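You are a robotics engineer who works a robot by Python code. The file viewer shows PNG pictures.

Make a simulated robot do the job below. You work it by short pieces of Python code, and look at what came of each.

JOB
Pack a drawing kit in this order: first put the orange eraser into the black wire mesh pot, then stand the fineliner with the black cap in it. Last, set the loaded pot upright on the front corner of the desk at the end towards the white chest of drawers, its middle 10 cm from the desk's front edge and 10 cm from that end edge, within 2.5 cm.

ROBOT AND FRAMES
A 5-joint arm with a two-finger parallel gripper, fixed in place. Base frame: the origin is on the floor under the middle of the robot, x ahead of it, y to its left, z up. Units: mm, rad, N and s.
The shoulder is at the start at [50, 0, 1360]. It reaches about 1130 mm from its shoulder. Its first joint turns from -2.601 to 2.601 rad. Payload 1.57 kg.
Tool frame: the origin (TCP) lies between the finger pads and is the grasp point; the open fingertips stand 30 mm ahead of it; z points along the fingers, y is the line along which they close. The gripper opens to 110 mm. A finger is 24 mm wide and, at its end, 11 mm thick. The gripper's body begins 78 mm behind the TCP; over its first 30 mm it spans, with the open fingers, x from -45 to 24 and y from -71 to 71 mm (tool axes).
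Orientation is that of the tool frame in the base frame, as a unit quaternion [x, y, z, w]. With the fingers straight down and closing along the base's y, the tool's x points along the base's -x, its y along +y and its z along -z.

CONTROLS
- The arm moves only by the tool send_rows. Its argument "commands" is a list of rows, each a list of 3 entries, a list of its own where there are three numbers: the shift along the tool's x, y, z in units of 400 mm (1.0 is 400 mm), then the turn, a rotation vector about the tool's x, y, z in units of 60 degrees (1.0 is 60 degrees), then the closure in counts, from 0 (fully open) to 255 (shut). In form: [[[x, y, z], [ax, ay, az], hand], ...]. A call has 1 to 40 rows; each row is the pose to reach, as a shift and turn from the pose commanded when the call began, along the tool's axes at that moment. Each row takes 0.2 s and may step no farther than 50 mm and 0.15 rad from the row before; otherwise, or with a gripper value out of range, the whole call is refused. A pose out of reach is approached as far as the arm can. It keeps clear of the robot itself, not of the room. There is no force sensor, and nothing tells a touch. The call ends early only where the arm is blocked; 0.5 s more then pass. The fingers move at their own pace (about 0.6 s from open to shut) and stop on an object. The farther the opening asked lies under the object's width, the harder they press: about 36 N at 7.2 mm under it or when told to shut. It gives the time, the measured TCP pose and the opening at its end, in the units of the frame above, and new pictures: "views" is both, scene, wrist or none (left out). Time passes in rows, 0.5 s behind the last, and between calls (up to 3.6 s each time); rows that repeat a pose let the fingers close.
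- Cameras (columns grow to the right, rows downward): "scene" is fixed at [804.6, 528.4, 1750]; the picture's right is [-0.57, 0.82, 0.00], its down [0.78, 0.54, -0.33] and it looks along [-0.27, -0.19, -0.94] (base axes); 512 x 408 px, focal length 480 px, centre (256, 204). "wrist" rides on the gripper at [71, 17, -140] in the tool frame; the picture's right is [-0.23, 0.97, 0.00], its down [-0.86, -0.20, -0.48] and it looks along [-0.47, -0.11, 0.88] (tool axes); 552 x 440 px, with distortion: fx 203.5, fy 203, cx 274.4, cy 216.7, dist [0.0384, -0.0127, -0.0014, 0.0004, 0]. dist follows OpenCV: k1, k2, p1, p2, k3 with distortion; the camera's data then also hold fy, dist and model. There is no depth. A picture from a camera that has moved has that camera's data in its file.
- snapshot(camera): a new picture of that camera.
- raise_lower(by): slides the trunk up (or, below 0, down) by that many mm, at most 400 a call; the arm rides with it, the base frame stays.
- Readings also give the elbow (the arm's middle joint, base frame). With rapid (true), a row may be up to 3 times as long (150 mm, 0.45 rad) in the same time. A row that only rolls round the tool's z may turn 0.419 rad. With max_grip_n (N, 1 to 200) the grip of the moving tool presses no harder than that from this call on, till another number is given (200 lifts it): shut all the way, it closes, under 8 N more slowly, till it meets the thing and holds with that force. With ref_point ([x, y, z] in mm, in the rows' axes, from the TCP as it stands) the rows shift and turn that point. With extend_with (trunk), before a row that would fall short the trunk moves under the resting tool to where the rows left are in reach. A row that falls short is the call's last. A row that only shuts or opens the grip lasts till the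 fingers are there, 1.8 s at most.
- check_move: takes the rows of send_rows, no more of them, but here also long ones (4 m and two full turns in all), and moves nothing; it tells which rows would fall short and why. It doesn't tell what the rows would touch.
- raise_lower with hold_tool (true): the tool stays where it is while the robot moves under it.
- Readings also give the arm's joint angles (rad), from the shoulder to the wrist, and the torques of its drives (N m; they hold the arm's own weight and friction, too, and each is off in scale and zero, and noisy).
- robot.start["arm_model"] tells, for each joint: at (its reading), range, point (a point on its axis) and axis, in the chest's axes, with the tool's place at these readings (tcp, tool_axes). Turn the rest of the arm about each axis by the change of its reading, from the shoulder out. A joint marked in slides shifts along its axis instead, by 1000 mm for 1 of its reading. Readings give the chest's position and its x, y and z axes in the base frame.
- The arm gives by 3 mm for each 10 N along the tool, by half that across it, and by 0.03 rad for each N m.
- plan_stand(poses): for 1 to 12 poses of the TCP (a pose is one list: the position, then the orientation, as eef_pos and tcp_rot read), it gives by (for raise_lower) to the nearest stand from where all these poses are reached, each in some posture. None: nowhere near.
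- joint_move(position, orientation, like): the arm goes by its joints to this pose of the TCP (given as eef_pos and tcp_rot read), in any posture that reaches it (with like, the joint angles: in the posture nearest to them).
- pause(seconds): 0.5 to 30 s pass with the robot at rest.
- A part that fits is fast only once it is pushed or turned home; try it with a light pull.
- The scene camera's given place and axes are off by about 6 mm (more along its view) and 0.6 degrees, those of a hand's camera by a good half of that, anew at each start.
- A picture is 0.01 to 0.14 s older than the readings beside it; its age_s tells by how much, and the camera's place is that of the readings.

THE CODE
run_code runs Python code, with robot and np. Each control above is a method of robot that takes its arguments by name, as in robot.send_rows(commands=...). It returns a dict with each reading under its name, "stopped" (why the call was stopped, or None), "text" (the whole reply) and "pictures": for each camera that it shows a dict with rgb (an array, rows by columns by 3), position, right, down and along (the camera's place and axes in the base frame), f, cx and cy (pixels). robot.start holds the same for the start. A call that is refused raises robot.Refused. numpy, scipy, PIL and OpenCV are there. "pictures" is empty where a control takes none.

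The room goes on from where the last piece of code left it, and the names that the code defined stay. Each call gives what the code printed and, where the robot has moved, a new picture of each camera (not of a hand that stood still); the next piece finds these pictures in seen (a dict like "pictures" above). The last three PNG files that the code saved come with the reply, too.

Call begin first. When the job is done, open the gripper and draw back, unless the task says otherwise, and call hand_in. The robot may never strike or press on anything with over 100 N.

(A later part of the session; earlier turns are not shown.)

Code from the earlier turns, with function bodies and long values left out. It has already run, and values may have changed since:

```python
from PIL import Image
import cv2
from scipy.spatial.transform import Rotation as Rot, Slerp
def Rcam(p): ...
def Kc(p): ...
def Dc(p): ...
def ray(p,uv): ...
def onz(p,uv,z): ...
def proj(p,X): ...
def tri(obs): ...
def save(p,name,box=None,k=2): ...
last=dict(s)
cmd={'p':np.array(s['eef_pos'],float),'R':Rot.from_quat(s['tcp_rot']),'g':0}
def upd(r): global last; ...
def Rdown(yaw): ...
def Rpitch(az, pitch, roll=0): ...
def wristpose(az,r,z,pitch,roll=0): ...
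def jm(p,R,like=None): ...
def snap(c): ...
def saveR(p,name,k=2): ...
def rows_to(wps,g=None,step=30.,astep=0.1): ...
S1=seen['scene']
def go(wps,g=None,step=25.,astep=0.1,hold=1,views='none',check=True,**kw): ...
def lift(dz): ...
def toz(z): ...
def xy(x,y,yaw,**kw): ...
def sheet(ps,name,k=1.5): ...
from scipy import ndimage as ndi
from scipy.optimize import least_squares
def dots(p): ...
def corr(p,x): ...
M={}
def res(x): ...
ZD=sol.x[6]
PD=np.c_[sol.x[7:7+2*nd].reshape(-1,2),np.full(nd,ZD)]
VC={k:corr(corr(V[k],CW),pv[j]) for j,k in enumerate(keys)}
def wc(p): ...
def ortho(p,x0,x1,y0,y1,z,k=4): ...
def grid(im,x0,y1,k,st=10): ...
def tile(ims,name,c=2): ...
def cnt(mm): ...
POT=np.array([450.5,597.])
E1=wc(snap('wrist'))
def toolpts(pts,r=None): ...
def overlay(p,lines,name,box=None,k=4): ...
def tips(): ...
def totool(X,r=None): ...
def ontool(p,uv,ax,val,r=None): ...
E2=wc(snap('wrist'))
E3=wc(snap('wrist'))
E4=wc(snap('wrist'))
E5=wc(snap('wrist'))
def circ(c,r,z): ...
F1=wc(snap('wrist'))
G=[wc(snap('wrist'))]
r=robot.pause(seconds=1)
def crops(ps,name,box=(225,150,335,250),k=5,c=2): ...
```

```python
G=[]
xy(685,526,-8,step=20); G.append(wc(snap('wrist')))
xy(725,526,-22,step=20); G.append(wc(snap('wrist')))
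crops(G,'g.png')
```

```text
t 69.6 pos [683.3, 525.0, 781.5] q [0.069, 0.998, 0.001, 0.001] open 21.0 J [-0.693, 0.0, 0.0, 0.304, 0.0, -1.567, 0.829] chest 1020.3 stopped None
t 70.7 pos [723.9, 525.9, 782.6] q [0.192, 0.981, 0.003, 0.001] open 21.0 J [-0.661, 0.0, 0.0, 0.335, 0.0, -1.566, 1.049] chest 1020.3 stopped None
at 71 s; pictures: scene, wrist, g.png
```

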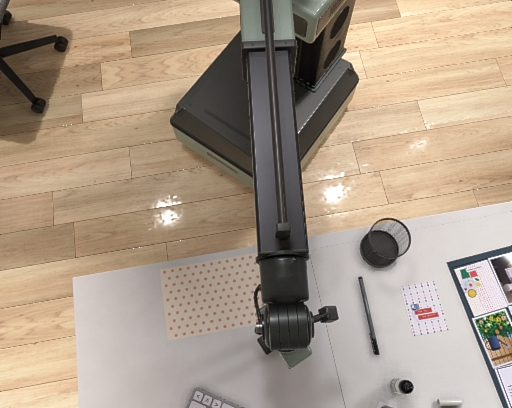

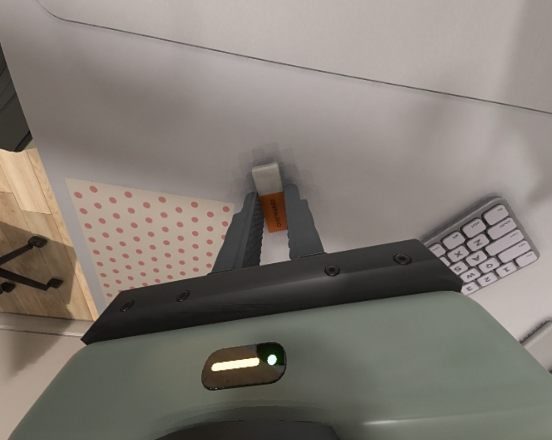

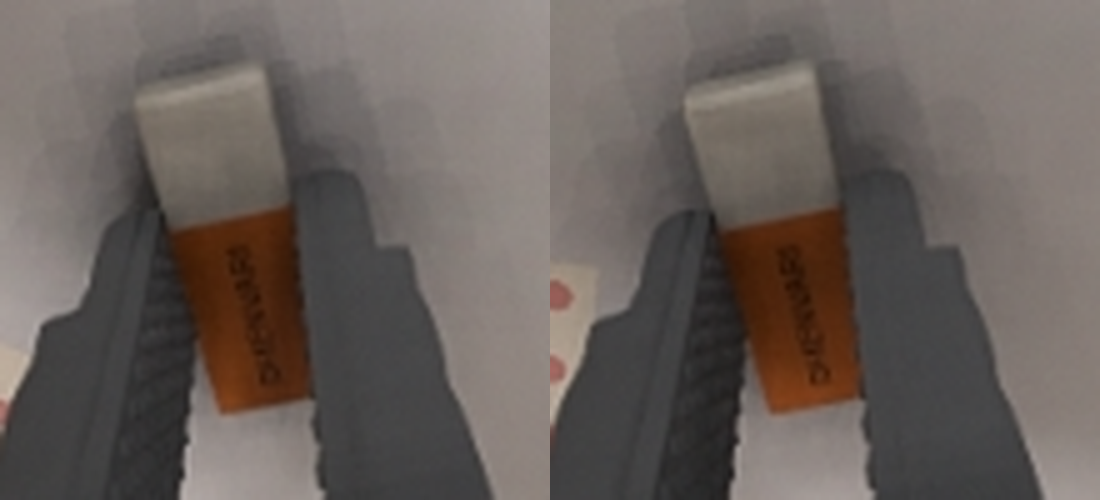

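```python
G=[]
r=go([(cmd['p'],cmd['R'])],g=255,hold=5,max_grip_n=30); G.append(wc(snap('wrist')))
lift(8)
xy(640,545,55,step=12,astep=0.06); G.append(wc(snap('wrist')))
lift(45); G.append(wc(snap('wrist')))
toz(886); G.append(wc(snap('wrist')))
crops(G,'g.png')
```

```text
t 72.0 pos [723.9, 526.0, 782.6] q [0.191, 0.982, -0.001, 0.001] open 20.9 J [-0.663, 0.0, 0.0, 0.335, 0.0, -1.571, 1.047] chest 1020.3 stopped None
t 72.7 pos [724.4, 526.0, 790.4] q [0.191, 0.982, -0.001, 0.001] open 20.9 J [-0.663, 0.0, 0.0, 0.335, 0.0, -1.571, 1.047] chest 1028.2 stopped None
t 77.7 pos [639.3, 544.9, 790.1] q [-0.46, 0.888, -0.002, 0.0] open 20.9 J [-0.747, 0.0, 0.0, 0.283, -0.003, -1.571, -0.209] chest 1028.0 stopped None
t 78.8 pos [641.4, 545.5, 834.3] q [-0.46, 0.888, -0.001, 0.0] open 20.9 J [-0.747, 0.0, 0.0, 0.283, -0.002, -1.571, -0.208] chest 1072.2 stopped None
t 80.0 pos [640.2, 545.1, 887.2] q [-0.46, 0.888, -0.001, 0.0] open 20.9 J [-0.747, 0.0, 0.0, 0.283, -0.002, -1.571, -0.209] chest 1124.3 stopped None
at 80 s; pictures: scene, wrist, g.png
```

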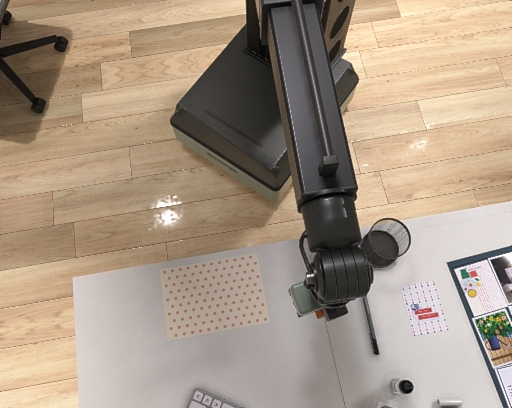

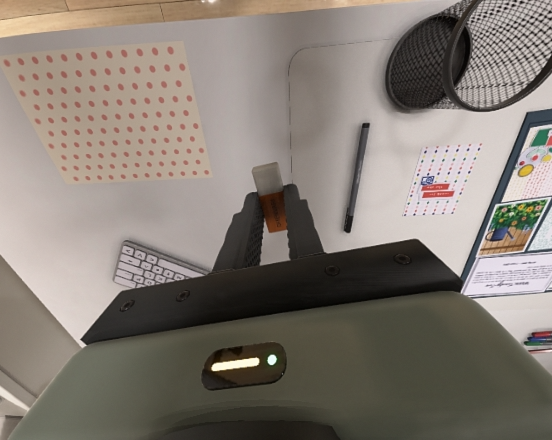

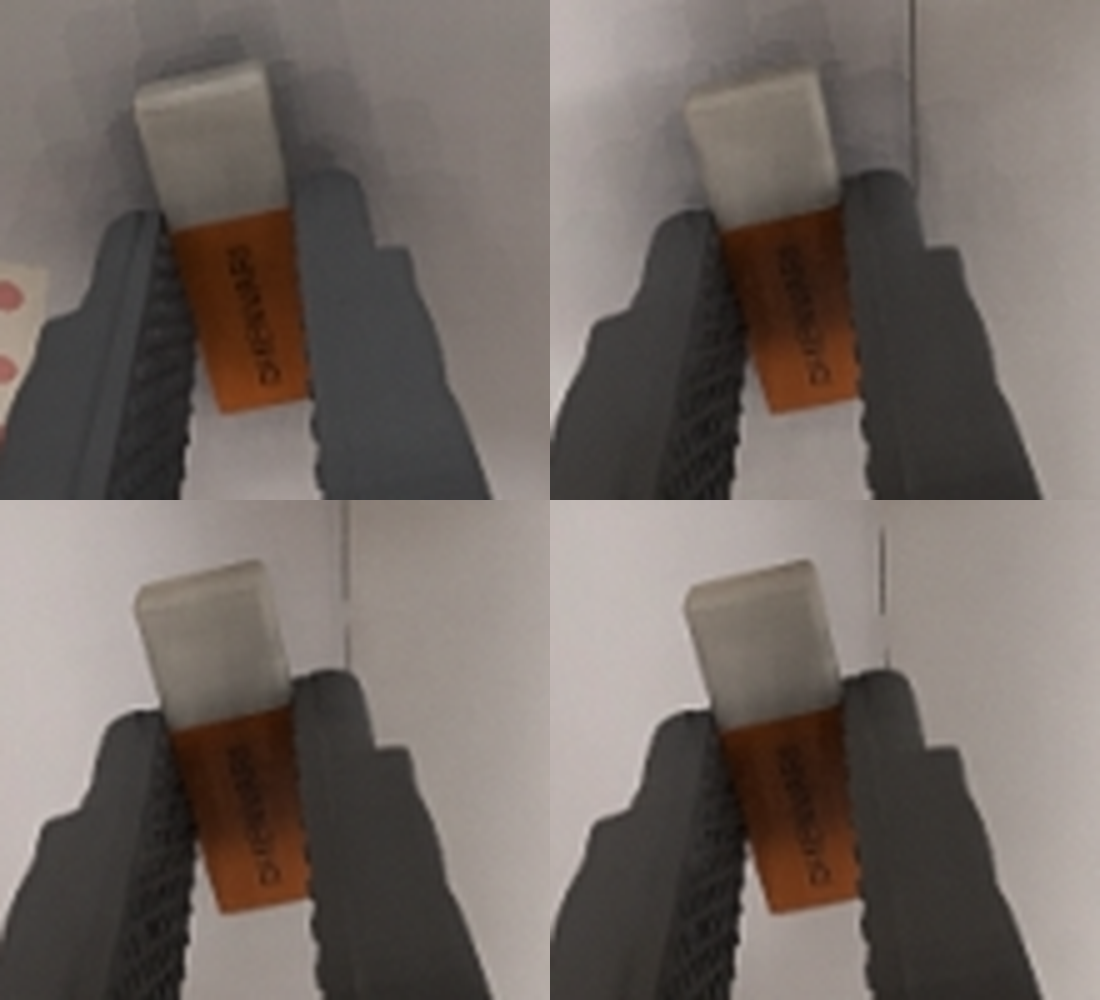

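```python
xy(POT[0],POT[1],55,step=10)
H1=wc(snap('wrist'))
er=toolpts([[30,11,20.5],[30,-11,20.5],[-30,-11,20.5],[-30,11,20.5],[30,11,20.5]])
er2=er.copy(); er2[:,2]=837
overlay(H1,[(er,(0,255,0)),(er2,(0,255,255)),(circ(POT,41.5,837),(255,0,0)),(circ(POT,41.5,ZD+3),(255,255,0))],'h1.png',(190,110,370,280),5);
```

```text
t 84.6 pos [449.7, 597.8, 884.7] q [-0.46, 0.888, -0.001, 0.0] open 20.9 J [-0.983, 0.0, 0.0, 0.199, -0.002, -1.573, 0.026] chest 1124.2 stopped None
at 85 s; pictures: scene, wrist, h1.png
```

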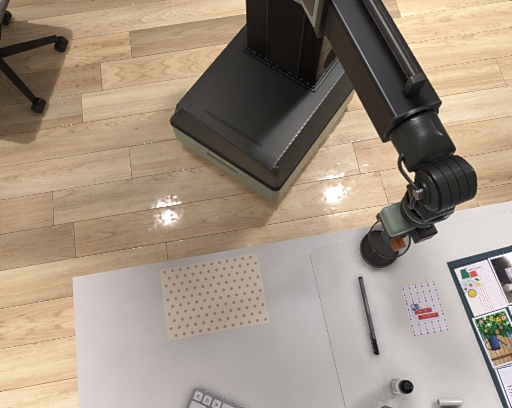

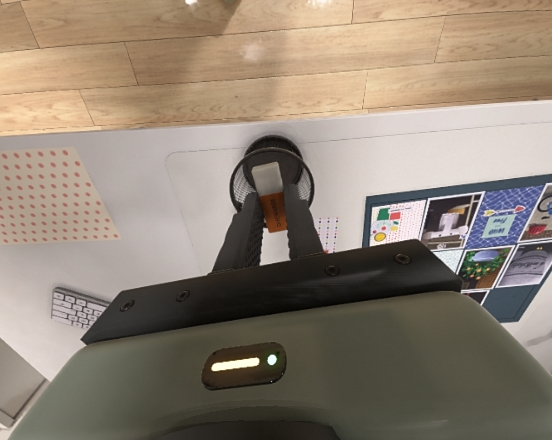

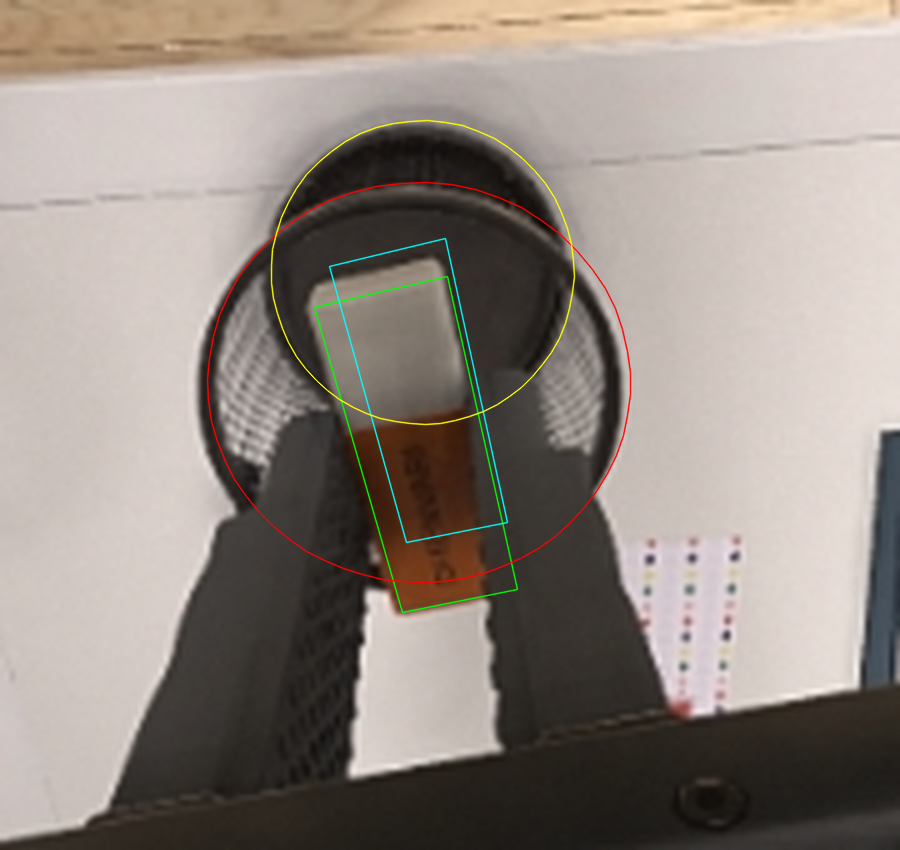

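```python
xy(451.9,596.4,55)
lift(-45)
H2=wc(snap('wrist'))
lift(-35)
H3=wc(snap('wrist'))
def potov(p,name,box=(170,110,390,330),k=3.5,c=None):
    c=POT if c is None else c
    return overlay(p,[(circ(c,41.5,837),(255,0,0)),(circ(c,41.5,ZD+3),(255,255,0))],name,box,k)
potov(H2,'h2.png');potov(H3,'h3.png');
```

```text
t 85.1 pos [450.3, 596.5, 886.1] q [-0.46, 0.888, -0.001, 0.0] open 20.9 J [-0.981, 0.0, 0.0, 0.199, -0.002, -1.573, 0.024] chest 1124.2 stopped None
t 86.1 pos [450.6, 596.6, 839.2] q [-0.46, 0.888, -0.001, 0.0] open 20.9 J [-0.981, 0.0, 0.0, 0.199, -0.002, -1.573, 0.024] chest 1078.1 stopped None
t 87.0 pos [450.6, 597.0, 804.7] q [-0.46, 0.888, -0.001, 0.0] open 20.9 J [-0.981, 0.0, 0.0, 0.199, -0.002, -1.573, 0.024] chest 1043.3 stopped None
at 87 s; pictures: scene, wrist, h2.png, h3.png
```

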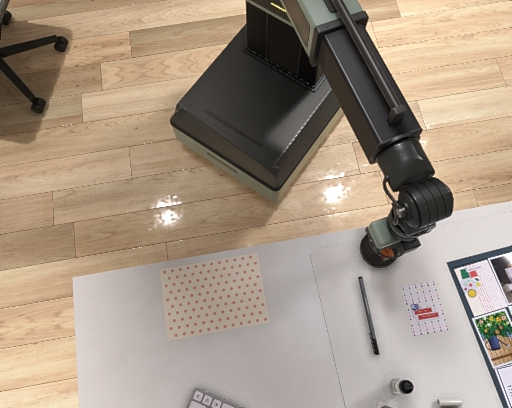

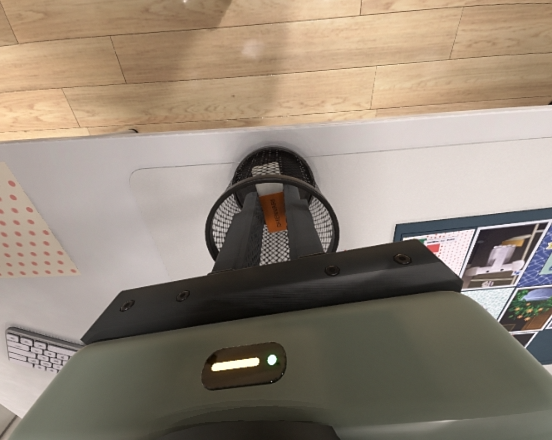

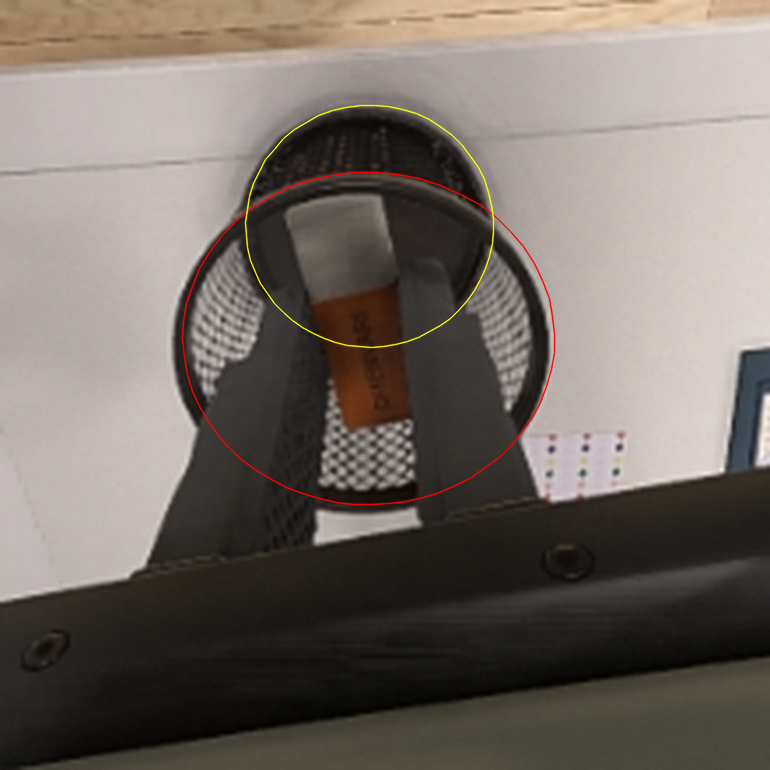

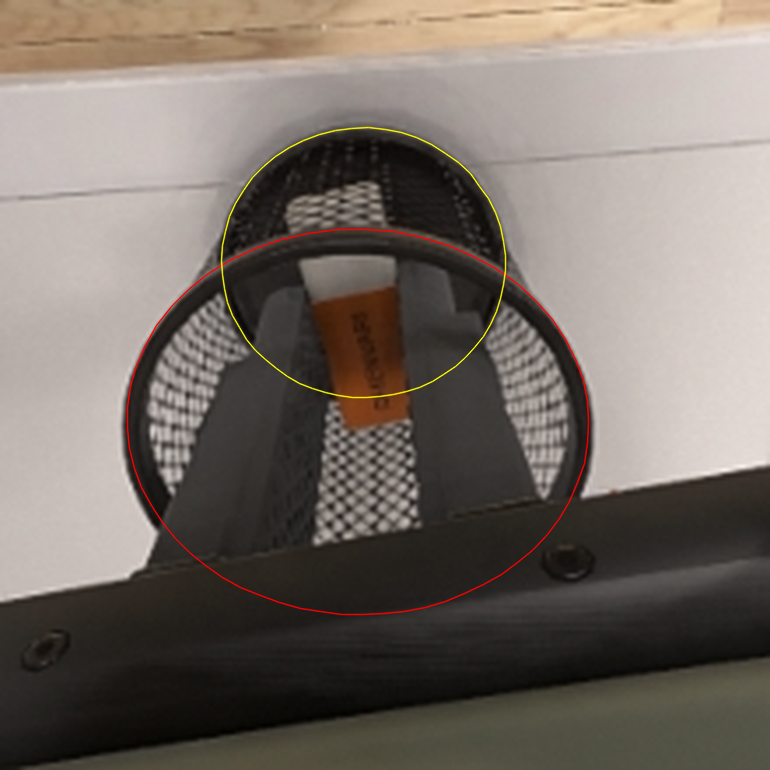

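```python
def tochest(z): return lift(z-last['chest position'][2])
r=tochest(1018.3); print(r['joint torques'])
H4=wc(snap('wrist'))
go([(cmd['p'],cmd['R'])],g=cnt(29),hold=5)
H5=wc(snap('wrist'))
lift(40)
H6=wc(snap('wrist'))
lift(95)
H7=wc(snap('wrist'))
crops([H4,H5,H6,H7],'h.png',(190,120,370,290),3)
```

```text
t 87.8 pos [451.0, 596.5, 780.1] q [-0.46, 0.888, -0.001, 0.0] open 20.9 J [-0.981, 0.0, 0.0, 0.199, -0.002, -1.573, 0.024] chest 1018.7 stopped None
[-0.33, 0.23, 0.01, 0.19, -0.02, -0.05, 0.01]
t 89.5 pos [450.6, 596.4, 781.5] q [-0.46, 0.888, -0.001, 0.0] open 28.9 J [-0.981, 0.0, 0.0, 0.199, -0.002, -1.573, 0.024] chest 1018.7 stopped None
t 90.6 pos [450.2, 596.5, 820.3] q [-0.46, 0.888, -0.001, 0.0] open 28.9 J [-0.981, 0.0, 0.0, 0.199, -0.002, -1.573, 0.024] chest 1058.3 stopped None
t 92.3 pos [449.2, 597.7, 915.6] q [-0.46, 0.888, -0.001, 0.0] open 28.9 J [-0.981, 0.0, 0.0, 0.199, -0.002, -1.573, 0.024] chest 1153.5 stopped None
at 92 s; pictures: scene, wrist, h.png
```

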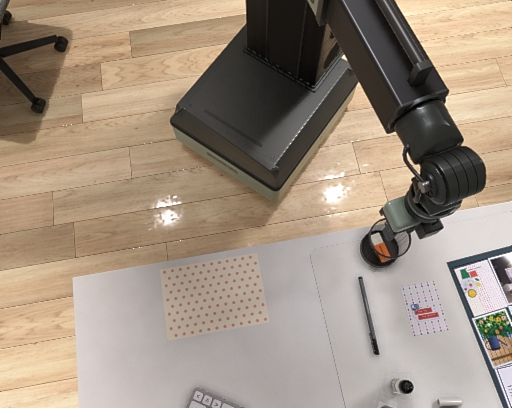

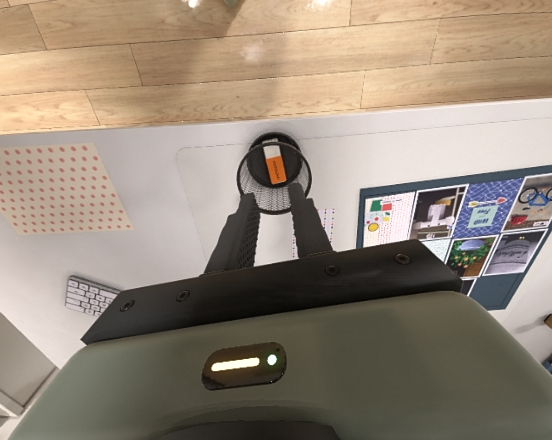

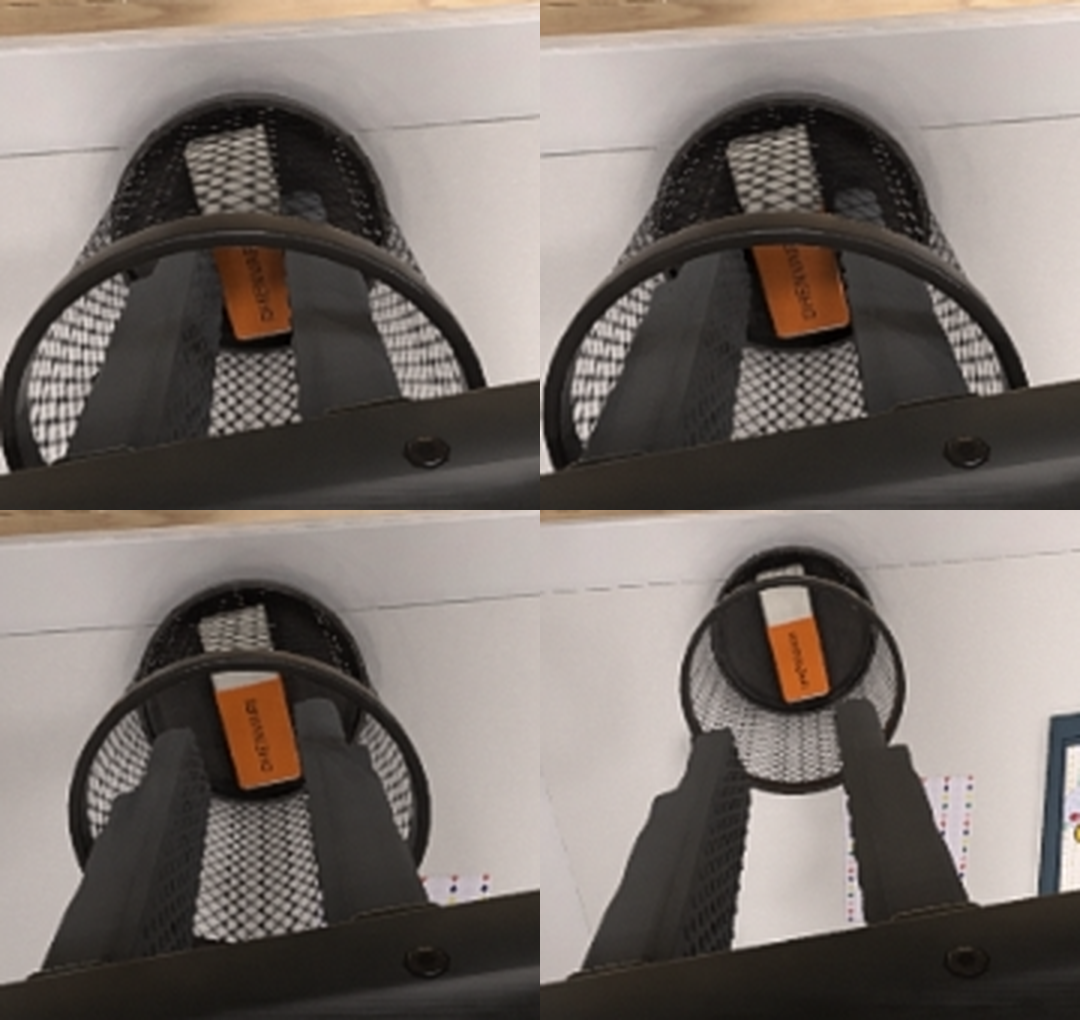

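```python
U=np.array([np.cos(np.radians(43.5)),np.sin(np.radians(43.5))]); TAIL=np.array([525.5,593.5])
gp=TAIL+21*U
xy(590,655,43.5,g=cnt(32))
P0=wc(snap('wrist'))
xy(gp[0],gp[1],43.5)
toz(ZD+30+40)
P1=wc(snap('wrist'))
def orthoR(p,c,ang,lx,ly,z,k=6):
    u=np.array([np.cos(np.radians(ang)),np.sin(np.radians(ang))]); v=np.array([-u[1],u[0]])
    A,B=np.meshgrid(np.arange(lx[0],lx[1],1/k),np.arange(ly[1],ly[0],-1/k))
    X=c[0]+A*u[0]+B*v[0];Y=c[1]+A*u[1]+B*v[1]
    uv=proj(p,np.c_[X.ravel(),Y.ravel(),np.full(X.size,z)]).reshape(*X.shape,2).astype(np.float32)
    return grid(cv2.remap(p['rgb'],uv[...,0],uv[...,1],cv2.INTER_CUBIC),lx[0],ly[1],k)
tile([orthoR(p,TAIL,43.5,(-20,180),(-18,18),ZD+5) for p in [VC['A2'],VC['C1'],VC['C3'],P0,P1]],'p.png',1)
T145=np.array([np.cos(np.radians(145)),np.sin(np.radians(145)),0])
Rp=Rpitch(145,57,180); print(Rp.as_matrix().round(2).tolist())
tipT=np.array([-138,0,26.])
for zt in (748,880):
    pt=np.r_[POT,zt]-27*T145-Rp.apply(tipT)
    print(pt,robot.plan_stand(poses=[list(map(float,pt))+list(map(float,Rp.as_quat()))])['text'])
```

```text
t 94.2 pos [590.6, 655.8, 916.6] q [-0.372, 0.928, -0.001, 0.0] open 31.8 J [-0.883, 0.0, 0.0, 0.33, -0.002, -1.571, 0.122] chest 1154.8 stopped None
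t 95.6 pos [539.2, 608.0, 915.3] q [-0.372, 0.928, -0.002, 0.001] open 31.8 J [-0.894, 0.0, 0.0, 0.258, -0.003, -1.569, 0.133] chest 1154.6 stopped None
t 97.3 pos [539.0, 607.5, 814.8] q [-0.372, 0.928, -0.002, 0.001] open 31.8 J [-0.894, 0.0, 0.0, 0.258, -0.003, -1.569, 0.133] chest 1052.6 stopped None
[[-0.45, 0.57, -0.69], [0.31, 0.82, 0.48], [0.84, 0.0, -0.54]]
[428.9 612.1 877.9] by: None
[ 428.9  612.1 1009.9] by: None
at 97 s; pictures: scene, wrist, p.png
```

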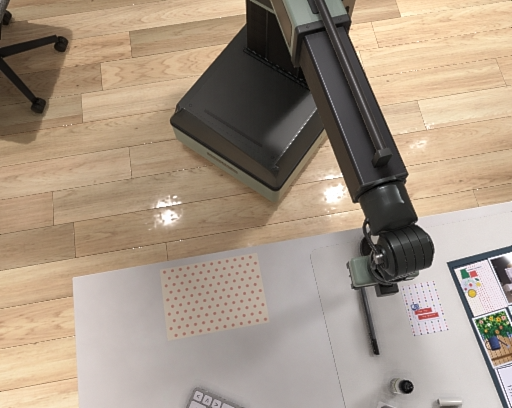

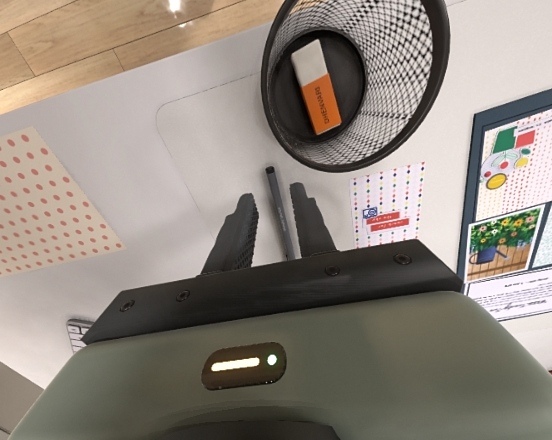

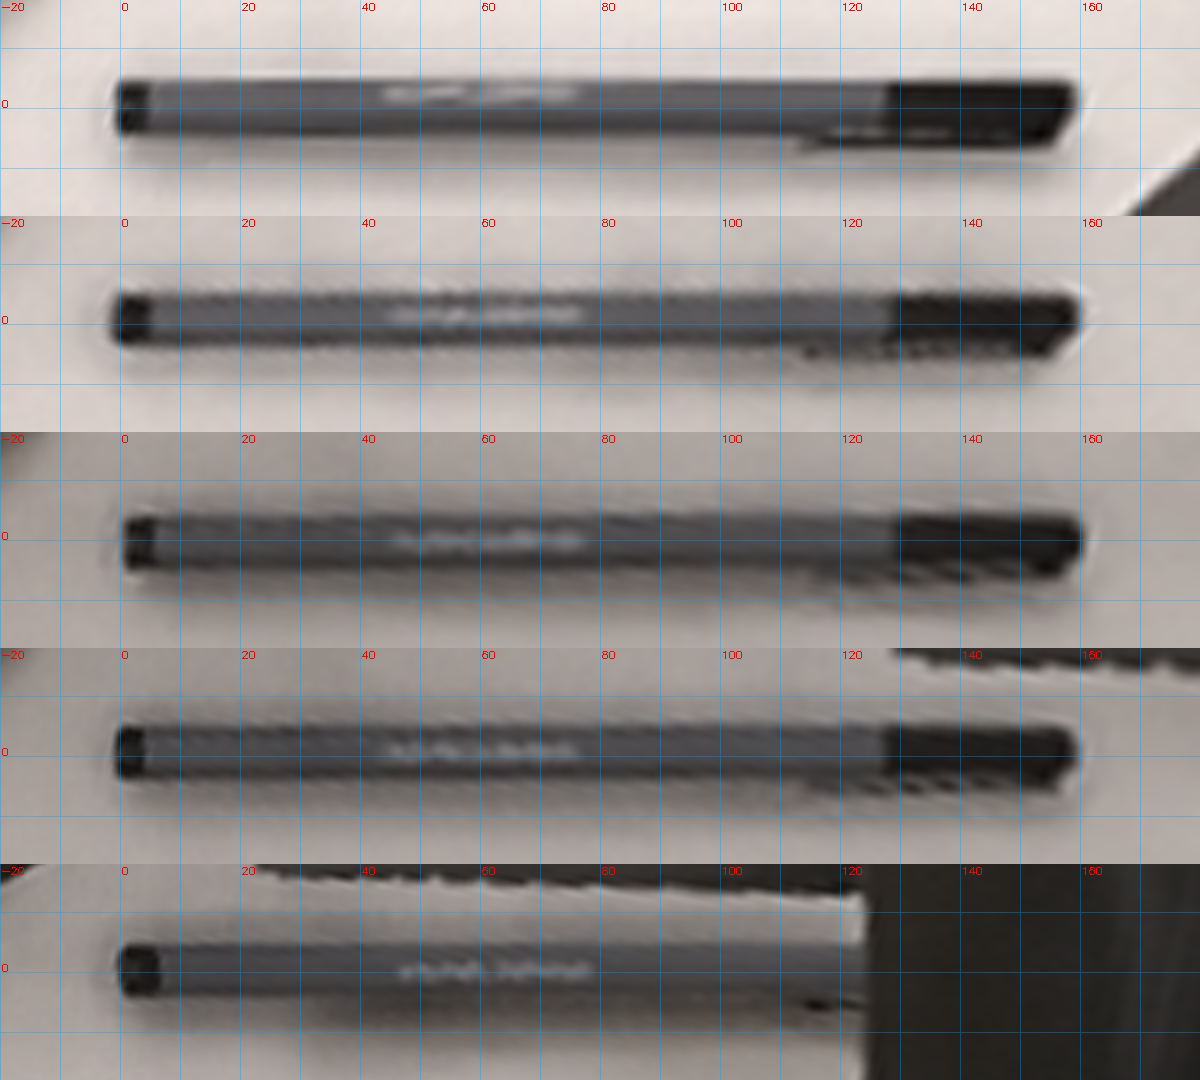

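```python
def ik(p,R):
    w=np.array(p)-R.apply([0,0,238.]); az=np.arctan2(w[1],w[0]-50); r=np.hypot(w[1],w[0]-50)
    Rl=Rot.from_euler('z',-az)*R; z=Rl.apply([0,0,1.])
    j6=-np.arccos(z[0]); j5=np.arctan2(z[1],-z[2])
    Rb=Rot.from_euler('x',j5)*Rot.from_euler('y',-(j6+np.pi/2))*Rot.from_quat([0,1,0,0])
    j7=(Rb.inv()*Rl).as_rotvec()[2]
    return np.round([-az,(r-520)/1000,j5,j6,j7,w[2]],3).tolist()
print(ik(last['eef_pos'],Rot.from_quat(last['tcp_rot'])))
pt=np.r_[POT,748]-27*T145-Rp.apply(tipT); print(ik(pt,Rp))
def PS(p,R): return robot.plan_stand(poses=[list(map(float,p))+list(map(float,R.as_quat()))])['text']
for dz in (0,13,50,77,100): print(dz,PS(cmd['p']+[0,0,dz],cmd['R']))
wz=last['chest position'][2]
Wp=pt-Rp.apply([0,0,238.]); print(Wp)
w0=cmd['p']+[0,0,238.]
def atw(w,R): return (np.array(w,float)+R.apply([0,0,238.]),R)
w1=np.r_[Wp[:2],w0[2]]
wps=[atw(w1,Rdown(-35))]+[atw(w1,Rpitch(145,t,180)) for t in np.arange(3,57.1,3)]
rows=rows_to(wps,step=30); print(len(rows))
print(robot.check_move(commands=rows)['text'])
print(PS(*wps[-1]))
```

```text
[-0.894, 0.26, -0.004, -1.571, 0.132, 1052.798]
[-0.742, 0.216, 0.984, -1.753, 1.451, 1007.521]
0 by: 0.0
13 by: None
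50 by: None
77 by: None
100 by: 100.0
[ 592.4  497.6 1007.5]
33
every row is in reach
by: 0.0
at 97 s; pictures: scene, wrist
```

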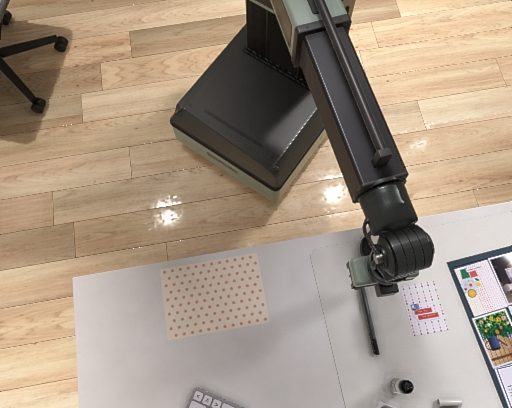

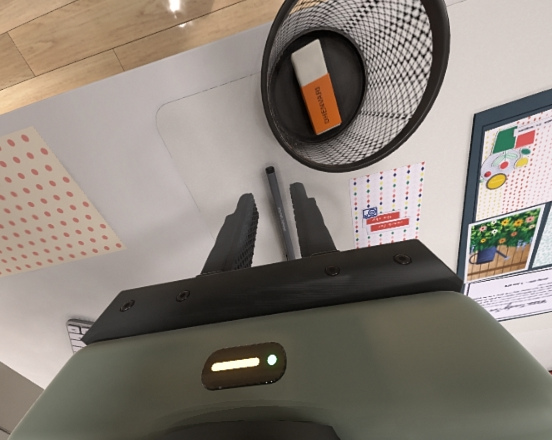

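```python
def relmove(pa,pb,zpl):
    # camera shift from pa to pb, by tracking marks on the desk plane
    ga=cv2.cvtColor(pa['rgb'],cv2.COLOR_RGB2GRAY); gb=cv2.cvtColor(pb['rgb'],cv2.COLOR_RGB2GRAY)
    m=np.zeros_like(ga); m[110:235,470:548]=255; m[165:235,360:425]=255; m[135:255,3:110]=255
    f=cv2.goodFeaturesToTrack(ga,300,0.01,4,mask=m); g,st,_=cv2.calcOpticalFlowPyrLK(ga,gb,f,None,winSize=(13,13),maxLevel=2)
    f=f[st[:,0]==1,0];g=g[st[:,0]==1,0]; X=np.array([onz(pa,u,zpl) for u in f])
    def rr(x):
        q=corr(pa,np.r_[0,0,0,x[3:]]); q['position']=q['position']+x[:3]
        return np.r_[((proj(q,X)-g)/0.2).ravel(),x[3:]/0.003]
    return least_squares(rr,np.zeros(6),loss='soft_l1').x[:3]
xy(gp[0]+1,gp[1]+1,43.7)
tochest(1017); Q=[wc(snap('wrist'))]
for i in range(3):
    r=lift(-1.7); Q.append(wc(snap('wrist'))); print(relmove(Q[0],Q[-1],ZD).round(2).tolist(),r['joint torques'])
crops([Q[0],Q[-1]],'q.png',(215,150,345,270),5)
```

```text
t 97.8 pos [539.9, 607.7, 815.4] q [-0.372, 0.928, -0.002, 0.001] open 31.8 J [-0.894, 0.0, 0.0, 0.26, -0.003, -1.569, 0.133] chest 1052.7 stopped None
t 98.7 pos [539.7, 608.3, 778.7] q [-0.372, 0.928, -0.002, 0.001] open 31.8 J [-0.894, 0.0, 0.0, 0.26, -0.003, -1.569, 0.133] chest 1016.3 stopped None
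t 99.4 pos [539.6, 608.3, 778.3] q [-0.372, 0.928, -0.002, 0.001] open 31.8 J [-0.894, 0.0, 0.0, 0.26, -0.003, -1.569, 0.133] chest 1015.8 stopped None
[-0.14, -0.12, -0.43] [0.08, 0.23, 0.02, -0.15, 0.01, 0.0, 0.01]
t 100.0 pos [540.4, 607.8, 774.4] q [-0.372, 0.928, -0.002, 0.001] open 31.8 J [-0.894, 0.0, 0.0, 0.26, -0.003, -1.569, 0.133] chest 1013.0 stopped None
[-0.5, -1.12, -3.16] [-0.04, 0.2, 0.0, 0.11, 0.0, -0.01, 0.02]
t 100.5 pos [539.7, 608.5, 772.7] q [-0.372, 0.928, -0.002, 0.001] open 31.8 J [-0.894, 0.0, 0.0, 0.26, -0.003, -1.569, 0.133] chest 1013.0 stopped None
[-0.1, -1.08, -4.25] [-0.05, 0.24, 0.02, 0.15, -0.01, 0.0, 0.01]
at 101 s; pictures: scene, wrist, q.png
```

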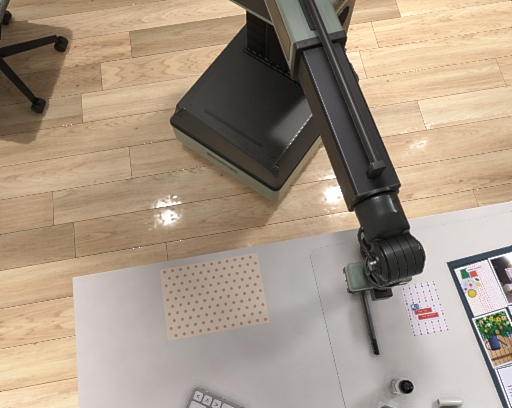

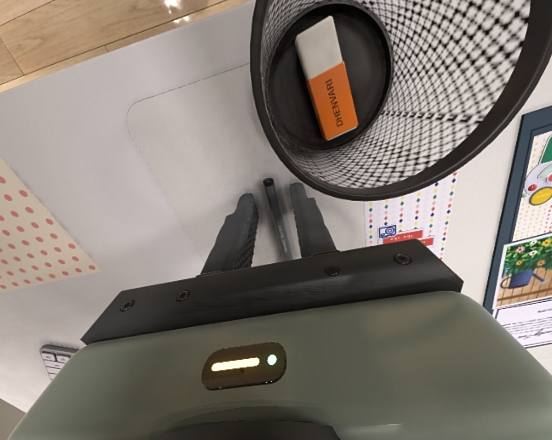

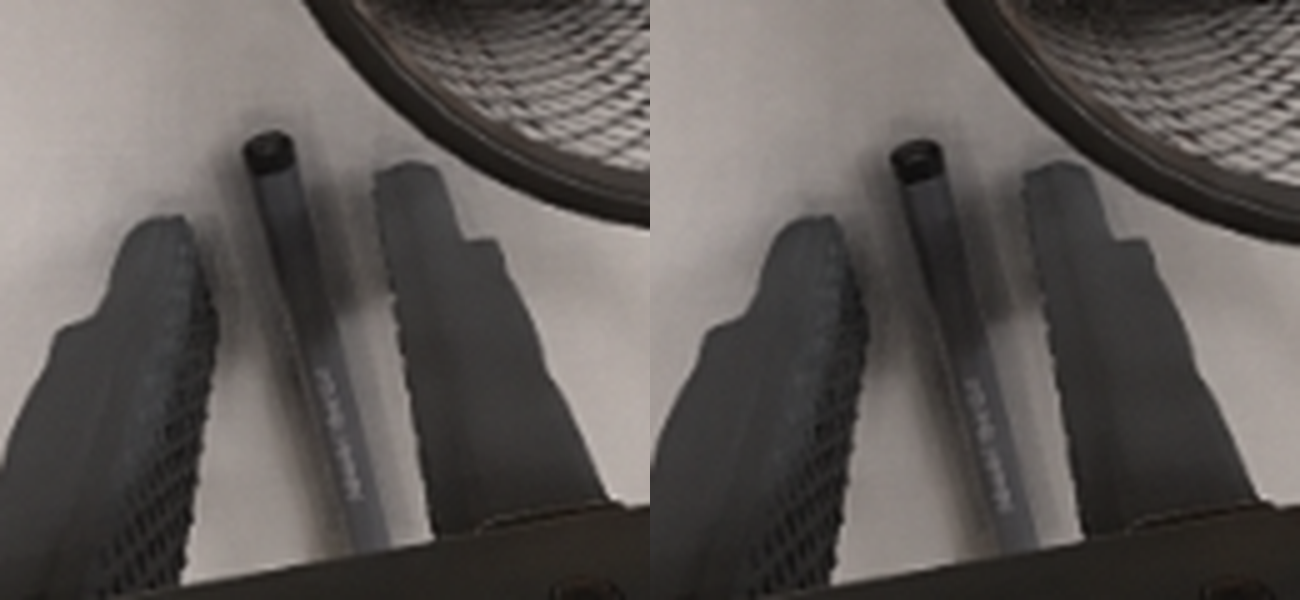

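```python
r=lift(-1.5); Q.append(wc(snap('wrist'))); print(relmove(Q[0],Q[-1],ZD).round(2).tolist(),r['joint torques'],r['elbow'],r['trunk travel left (down, up)'])
```

```text
t 101.2 pos [540.0, 609.0, 773.0] q [-0.372, 0.928, -0.002, 0.001] open 31.8 J [-0.894, 0.0, 0.0, 0.26, -0.003, -1.569, 0.133] chest 1009.3 stopped None
[-0.39, -0.6, -5.88] [0.05, 0.24, 0.0, 0.02, 0.01, 0.01, 0.0] [476.6, 530.3, 1011.0] [-505.0, 465.0]
at 101 s; pictures: scene, wrist
```

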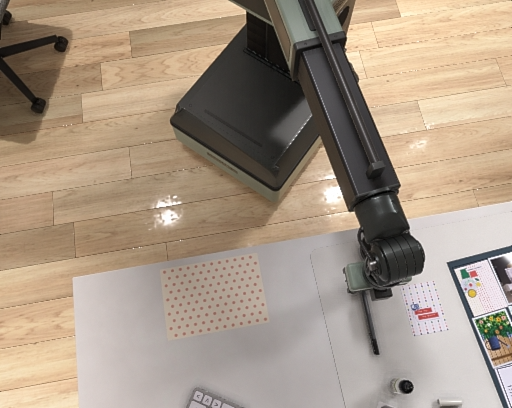

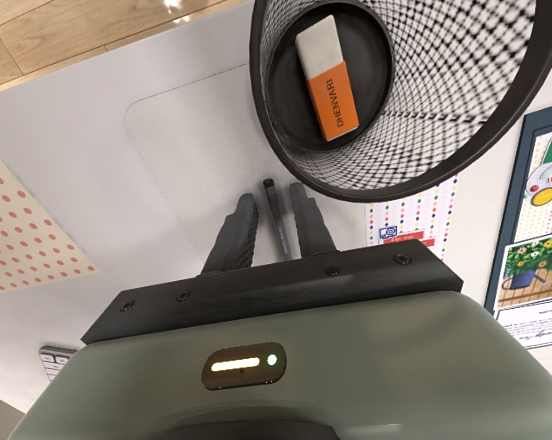

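```python
prev=relmove(Q[0],Q[-1],ZD)[2]; tr=-last['trunk travel left (down, up)'][0]
for i in range(3):
    r=lift(-1.5); Q.append(wc(snap('wrist'))); m=relmove(Q[0],Q[-1],ZD)
    print(m.round(2).tolist(),r['joint torques'],r['elbow'],r['trunk travel left (down, up)'])
    if prev-m[2]<0.7: break
    prev=m[2]
crops([Q[0],Q[-1]],'q.png',(215,150,345,270),5)
```

```text
t 101.8 pos [539.5, 607.6, 770.2] q [-0.372, 0.928, -0.001, 0.001] open 31.8 J [-0.894, 0.0, 0.0, 0.26, -0.002, -1.569, 0.133] chest 1009.7 stopped None
[-2.89, -3.96, -2.41] [0.19, 0.24, 0.02, -1.25, 0.06, -0.28, -0.04] [478.4, 528.6, 1007.8] [-504.0, 466.0]
at 102 s; pictures: scene, wrist, q.png
```

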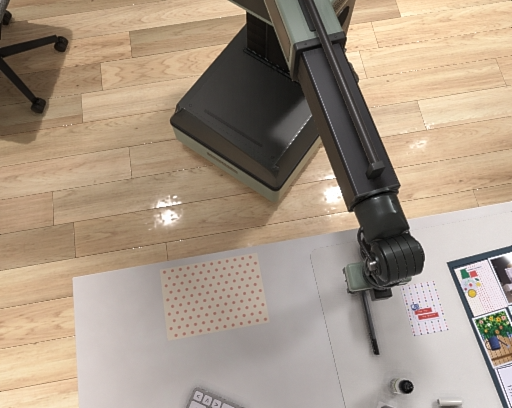

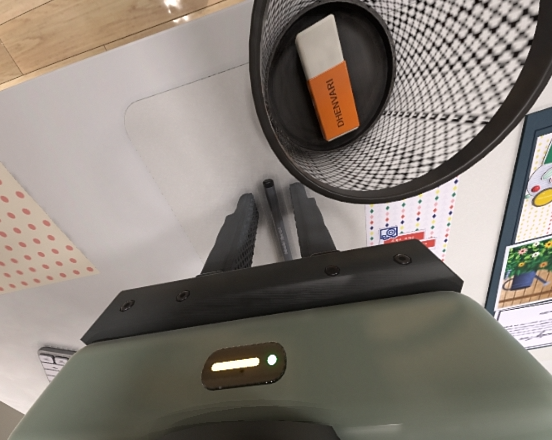

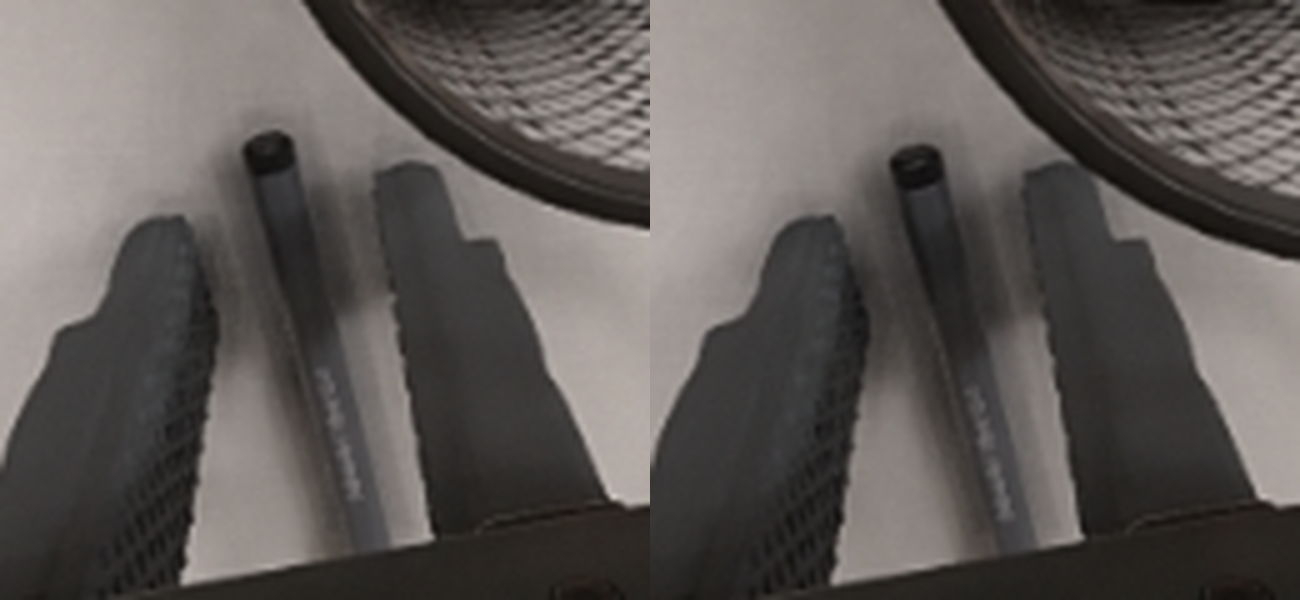

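```python
r=lift(1.2); print(r['joint torques'],r['trunk travel left (down, up)'])
r=go([(cmd['p'],cmd['R'])],g=255,hold=7,max_grip_n=28); print(r['joint torques'],r['trunk travel left (down, up)'])
K=[wc(snap('wrist'))]; rK=last
lift(6); K.append(wc(snap('wrist')))
lift(10); K.append(wc(snap('wrist')))
r=robot.pause(seconds=1); upd(r); K.append(wc(snap('wrist')))
crops(K,'k.png',(225,155,335,275),4)
```

```text
t 102.4 pos [539.6, 608.0, 771.2] q [-0.372, 0.928, -0.001, 0.001] open 31.8 J [-0.894, 0.0, 0.0, 0.26, -0.002, -1.569, 0.133] chest 1010.1 stopped None
[-0.42, 0.22, 0.02, -0.07, -0.08, 0.06, 0.04] [-505.0, 465.0]
t 105.5 pos [539.6, 608.1, 771.2] q [-0.372, 0.928, -0.001, 0.001] open 7.7 J [-0.894, 0.0, 0.0, 0.26, -0.002, -1.569, 0.133] chest 1010.1 stopped None
[0.07, 0.24, -0.02, -0.21, 0.01, -0.01, -0.01] [-505.0, 465.0]
t 106.3 pos [538.9, 607.6, 777.3] q [-0.372, 0.928, -0.001, 0.001] open 7.7 J [-0.894, 0.0, 0.0, 0.26, -0.003, -1.571, 0.133] chest 1015.3 stopped None
t 107.1 pos [538.7, 608.4, 788.3] q [-0.372, 0.928, -0.001, 0.001] open 7.7 J [-0.894, 0.0, 0.0, 0.26, -0.003, -1.571, 0.133] chest 1027.0 stopped None
t 108.1 pos [538.7, 608.4, 788.2] q [-0.372, 0.928, -0.001, 0.001] open 7.7 J [-0.894, 0.0, 0.0, 0.26, -0.003, -1.569, 0.133] chest 1026.9 stopped None
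at 108 s; pictures: scene, wrist, k.png
```

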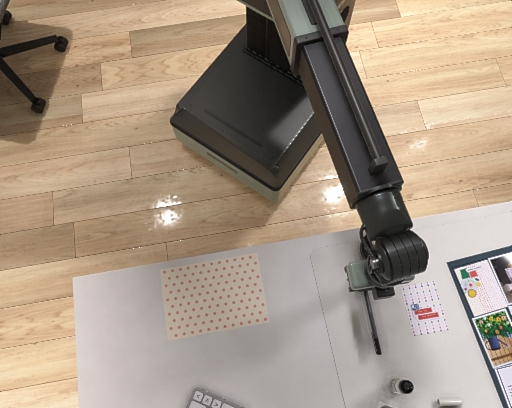

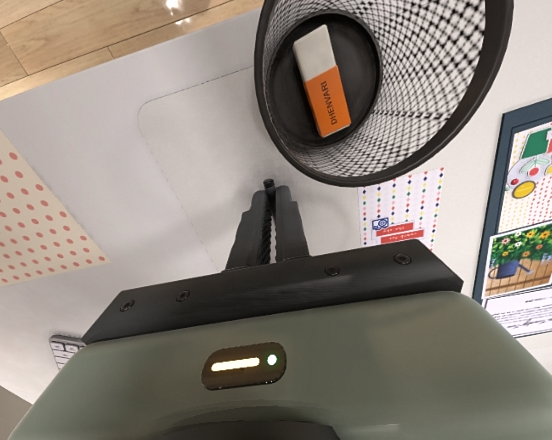

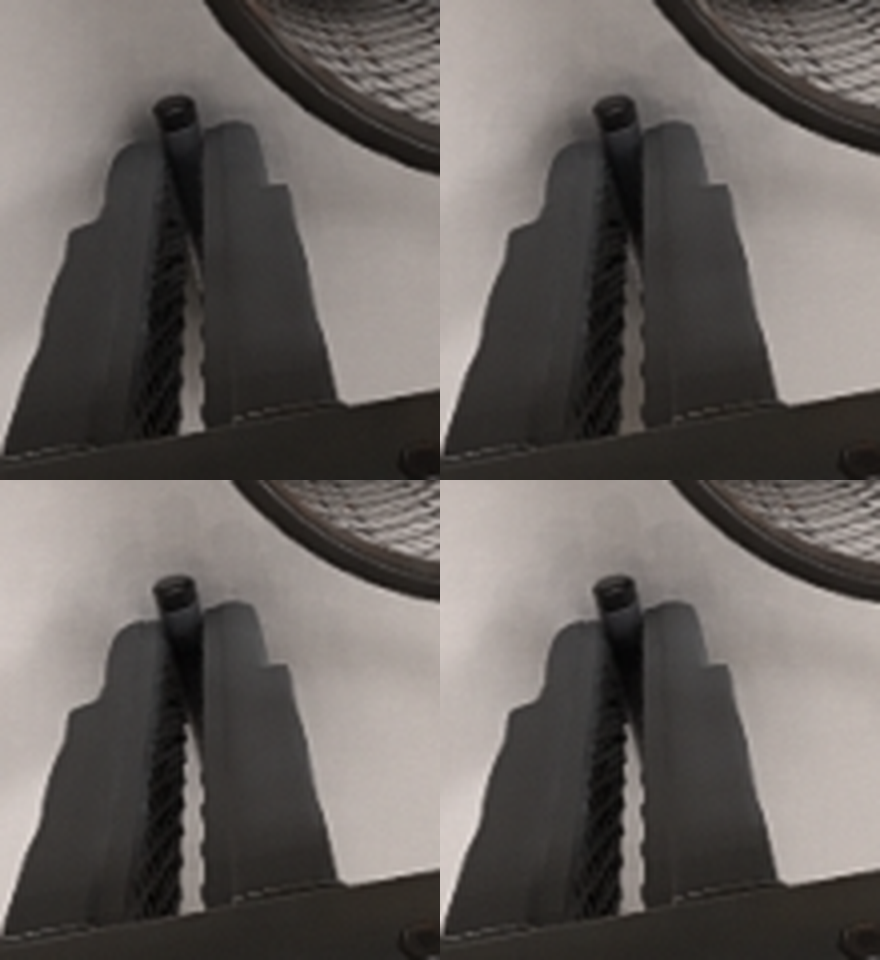

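```python
# scene camera correction from known marks
obs=[(PD[M['S'][0]],M['S'][1])]
extra_X=np.array([[*TAIL,ZD+5],[*(TAIL+159.5*U),ZD+5]]); extra_uv=np.array([[720/2-0.25,554/2-0.25],[754/2-0.25,710/2-0.25]])
def rr(x):
    q=corr(S1,x); return np.r_[((proj(q,obs[0][0])-obs[0][1])/0.4).ravel(),((proj(q,extra_X)-extra_uv)/0.3).ravel(),x[:3]/6,x[3:]/0.01]
so=least_squares(rr,np.zeros(6)); CS=so.x; print(CS[:3],np.degrees(CS[3:]).round(2).tolist(),np.sqrt(np.mean(so.fun**2)))
def sc(p): return corr(p,CS)
print('tail in tool',ontool(K[-1],(225+616/4-110-0.4,155+(588-480)/4-0.4),2,27))
lift(22)
xy(Wp[0],Wp[1],-35,step=10,astep=0.05)
SS=sc(snap('scene')); K.append(wc(snap('wrist')))
def penline(): return toolpts([[21,0,27],[-139,0,27]])
overlay(SS,[(penline(),(0,255,0))],'ss.png',(200,220,420,380),4)
crops(K[-2:],'k.png',(225,155,335,275),4)
```

```text
[-1.5 -1.6 -0.4] [-0.17, -0.23, -0.22] 0.2170586331851726
tail in tool [16.1 -1.2 27. ]
t 108.9 pos [538.6, 607.8, 810.1] q [-0.372, 0.928, -0.001, 0.001] open 7.7 J [-0.894, 0.0, 0.0, 0.26, -0.002, -1.571, 0.133] chest 1048.0 stopped None
t 114.8 pos [589.9, 495.9, 810.0] q [0.3, 0.954, 0.0, -0.001] open 7.7 J [-0.744, 0.0, 0.0, 0.213, 0.002, -1.571, 1.351] chest 1047.5 stopped None
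at 115 s; pictures: scene, wrist, ss.png, k.png
```

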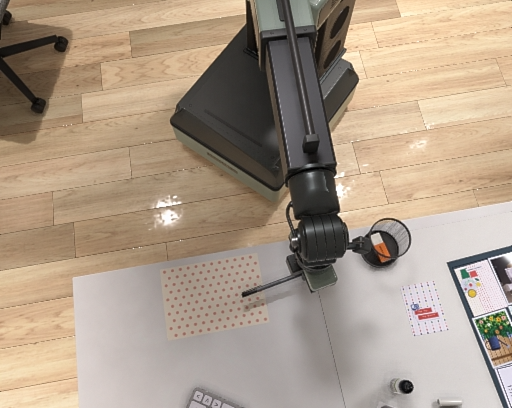

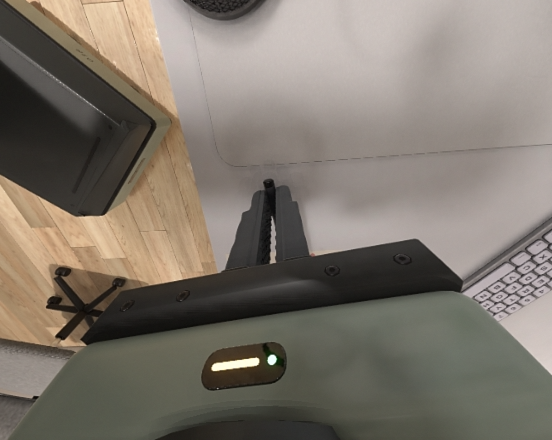

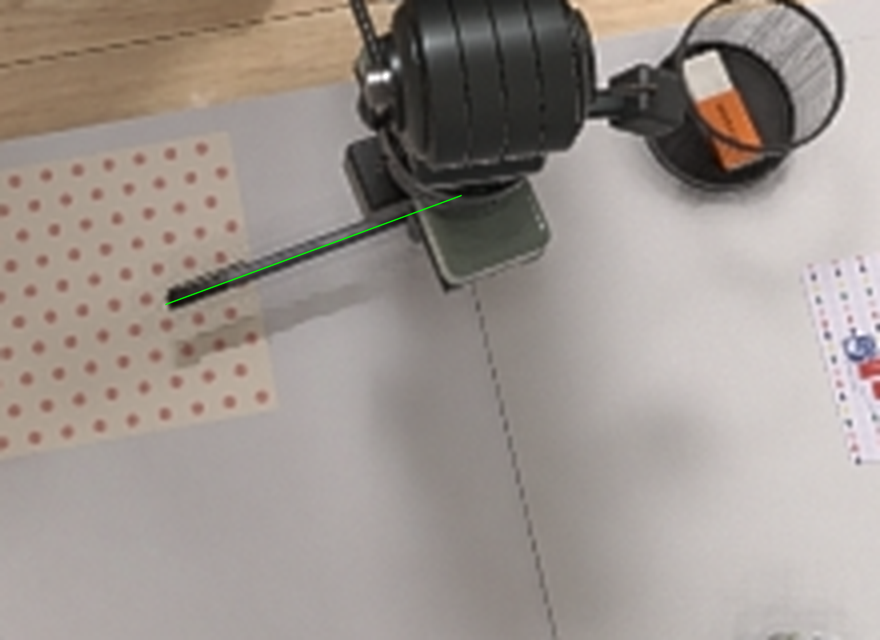

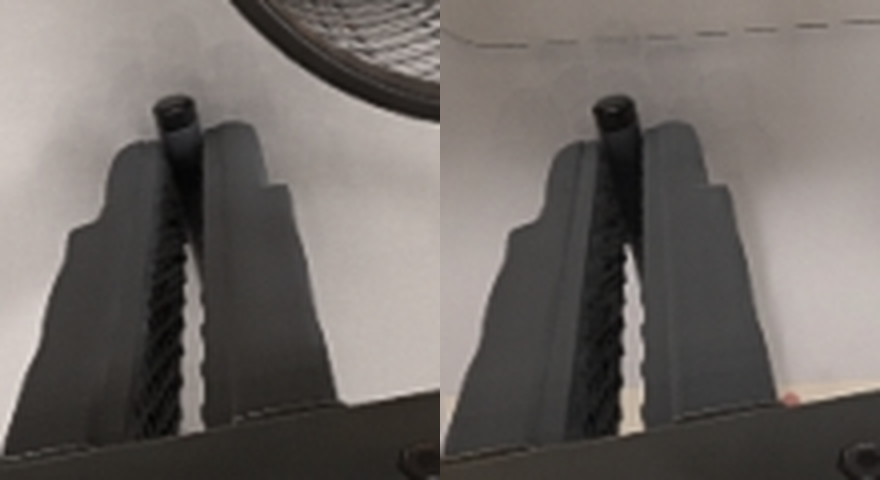

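```python
tochest(1128)
def wristcmd(): return cmd['p']-cmd['R'].apply([0,0,238.])
tipT=np.array([-141,0,26.])
pt=np.r_[POT,748]-25*T145-Rp.apply(tipT); Wp=pt-Rp.apply([0,0,238.])
w1=np.r_[Wp[:2],wristcmd()[2]]
go([atw(w1,Rpitch(145,t,180)) for t in np.arange(0,57.1,1.9)],step=30)
print('tip',toolpts([tipT]),'rel',(toolpts([tipT])[0,:2]-POT)@T145[:2])
SS=sc(snap('scene')); K.append(wc(snap('wrist')))
def penline(): return toolpts([[19,0,26],tipT])
overlay(SS,[(penline(),(0,255,0)),(circ(POT,41.5,839),(255,0,0))],'ss.png',(310,170,470,300),6)
crops(K[-2:],'k.png',(225,155,335,275),4)
```

```text
t 116.3 pos [590.5, 497.7, 888.6] q [0.299, 0.954, 0.0, -0.001] open 7.7 J [-0.744, 0.0, 0.0, 0.213, 0.002, -1.571, 1.349] chest 1128.1 stopped None
t 122.9 pos [422.3, 612.5, 999.5] q [0.263, 0.839, 0.144, -0.455] open 7.7 J [-0.747, 0.0, 0.0, 0.213, 0.984, -1.751, 1.45] chest 1129.5 stopped None
tip [[467.6 581.3 867.1]] rel -23.03334858726104
at 123 s; pictures: scene, wrist, ss.png, k.png
```

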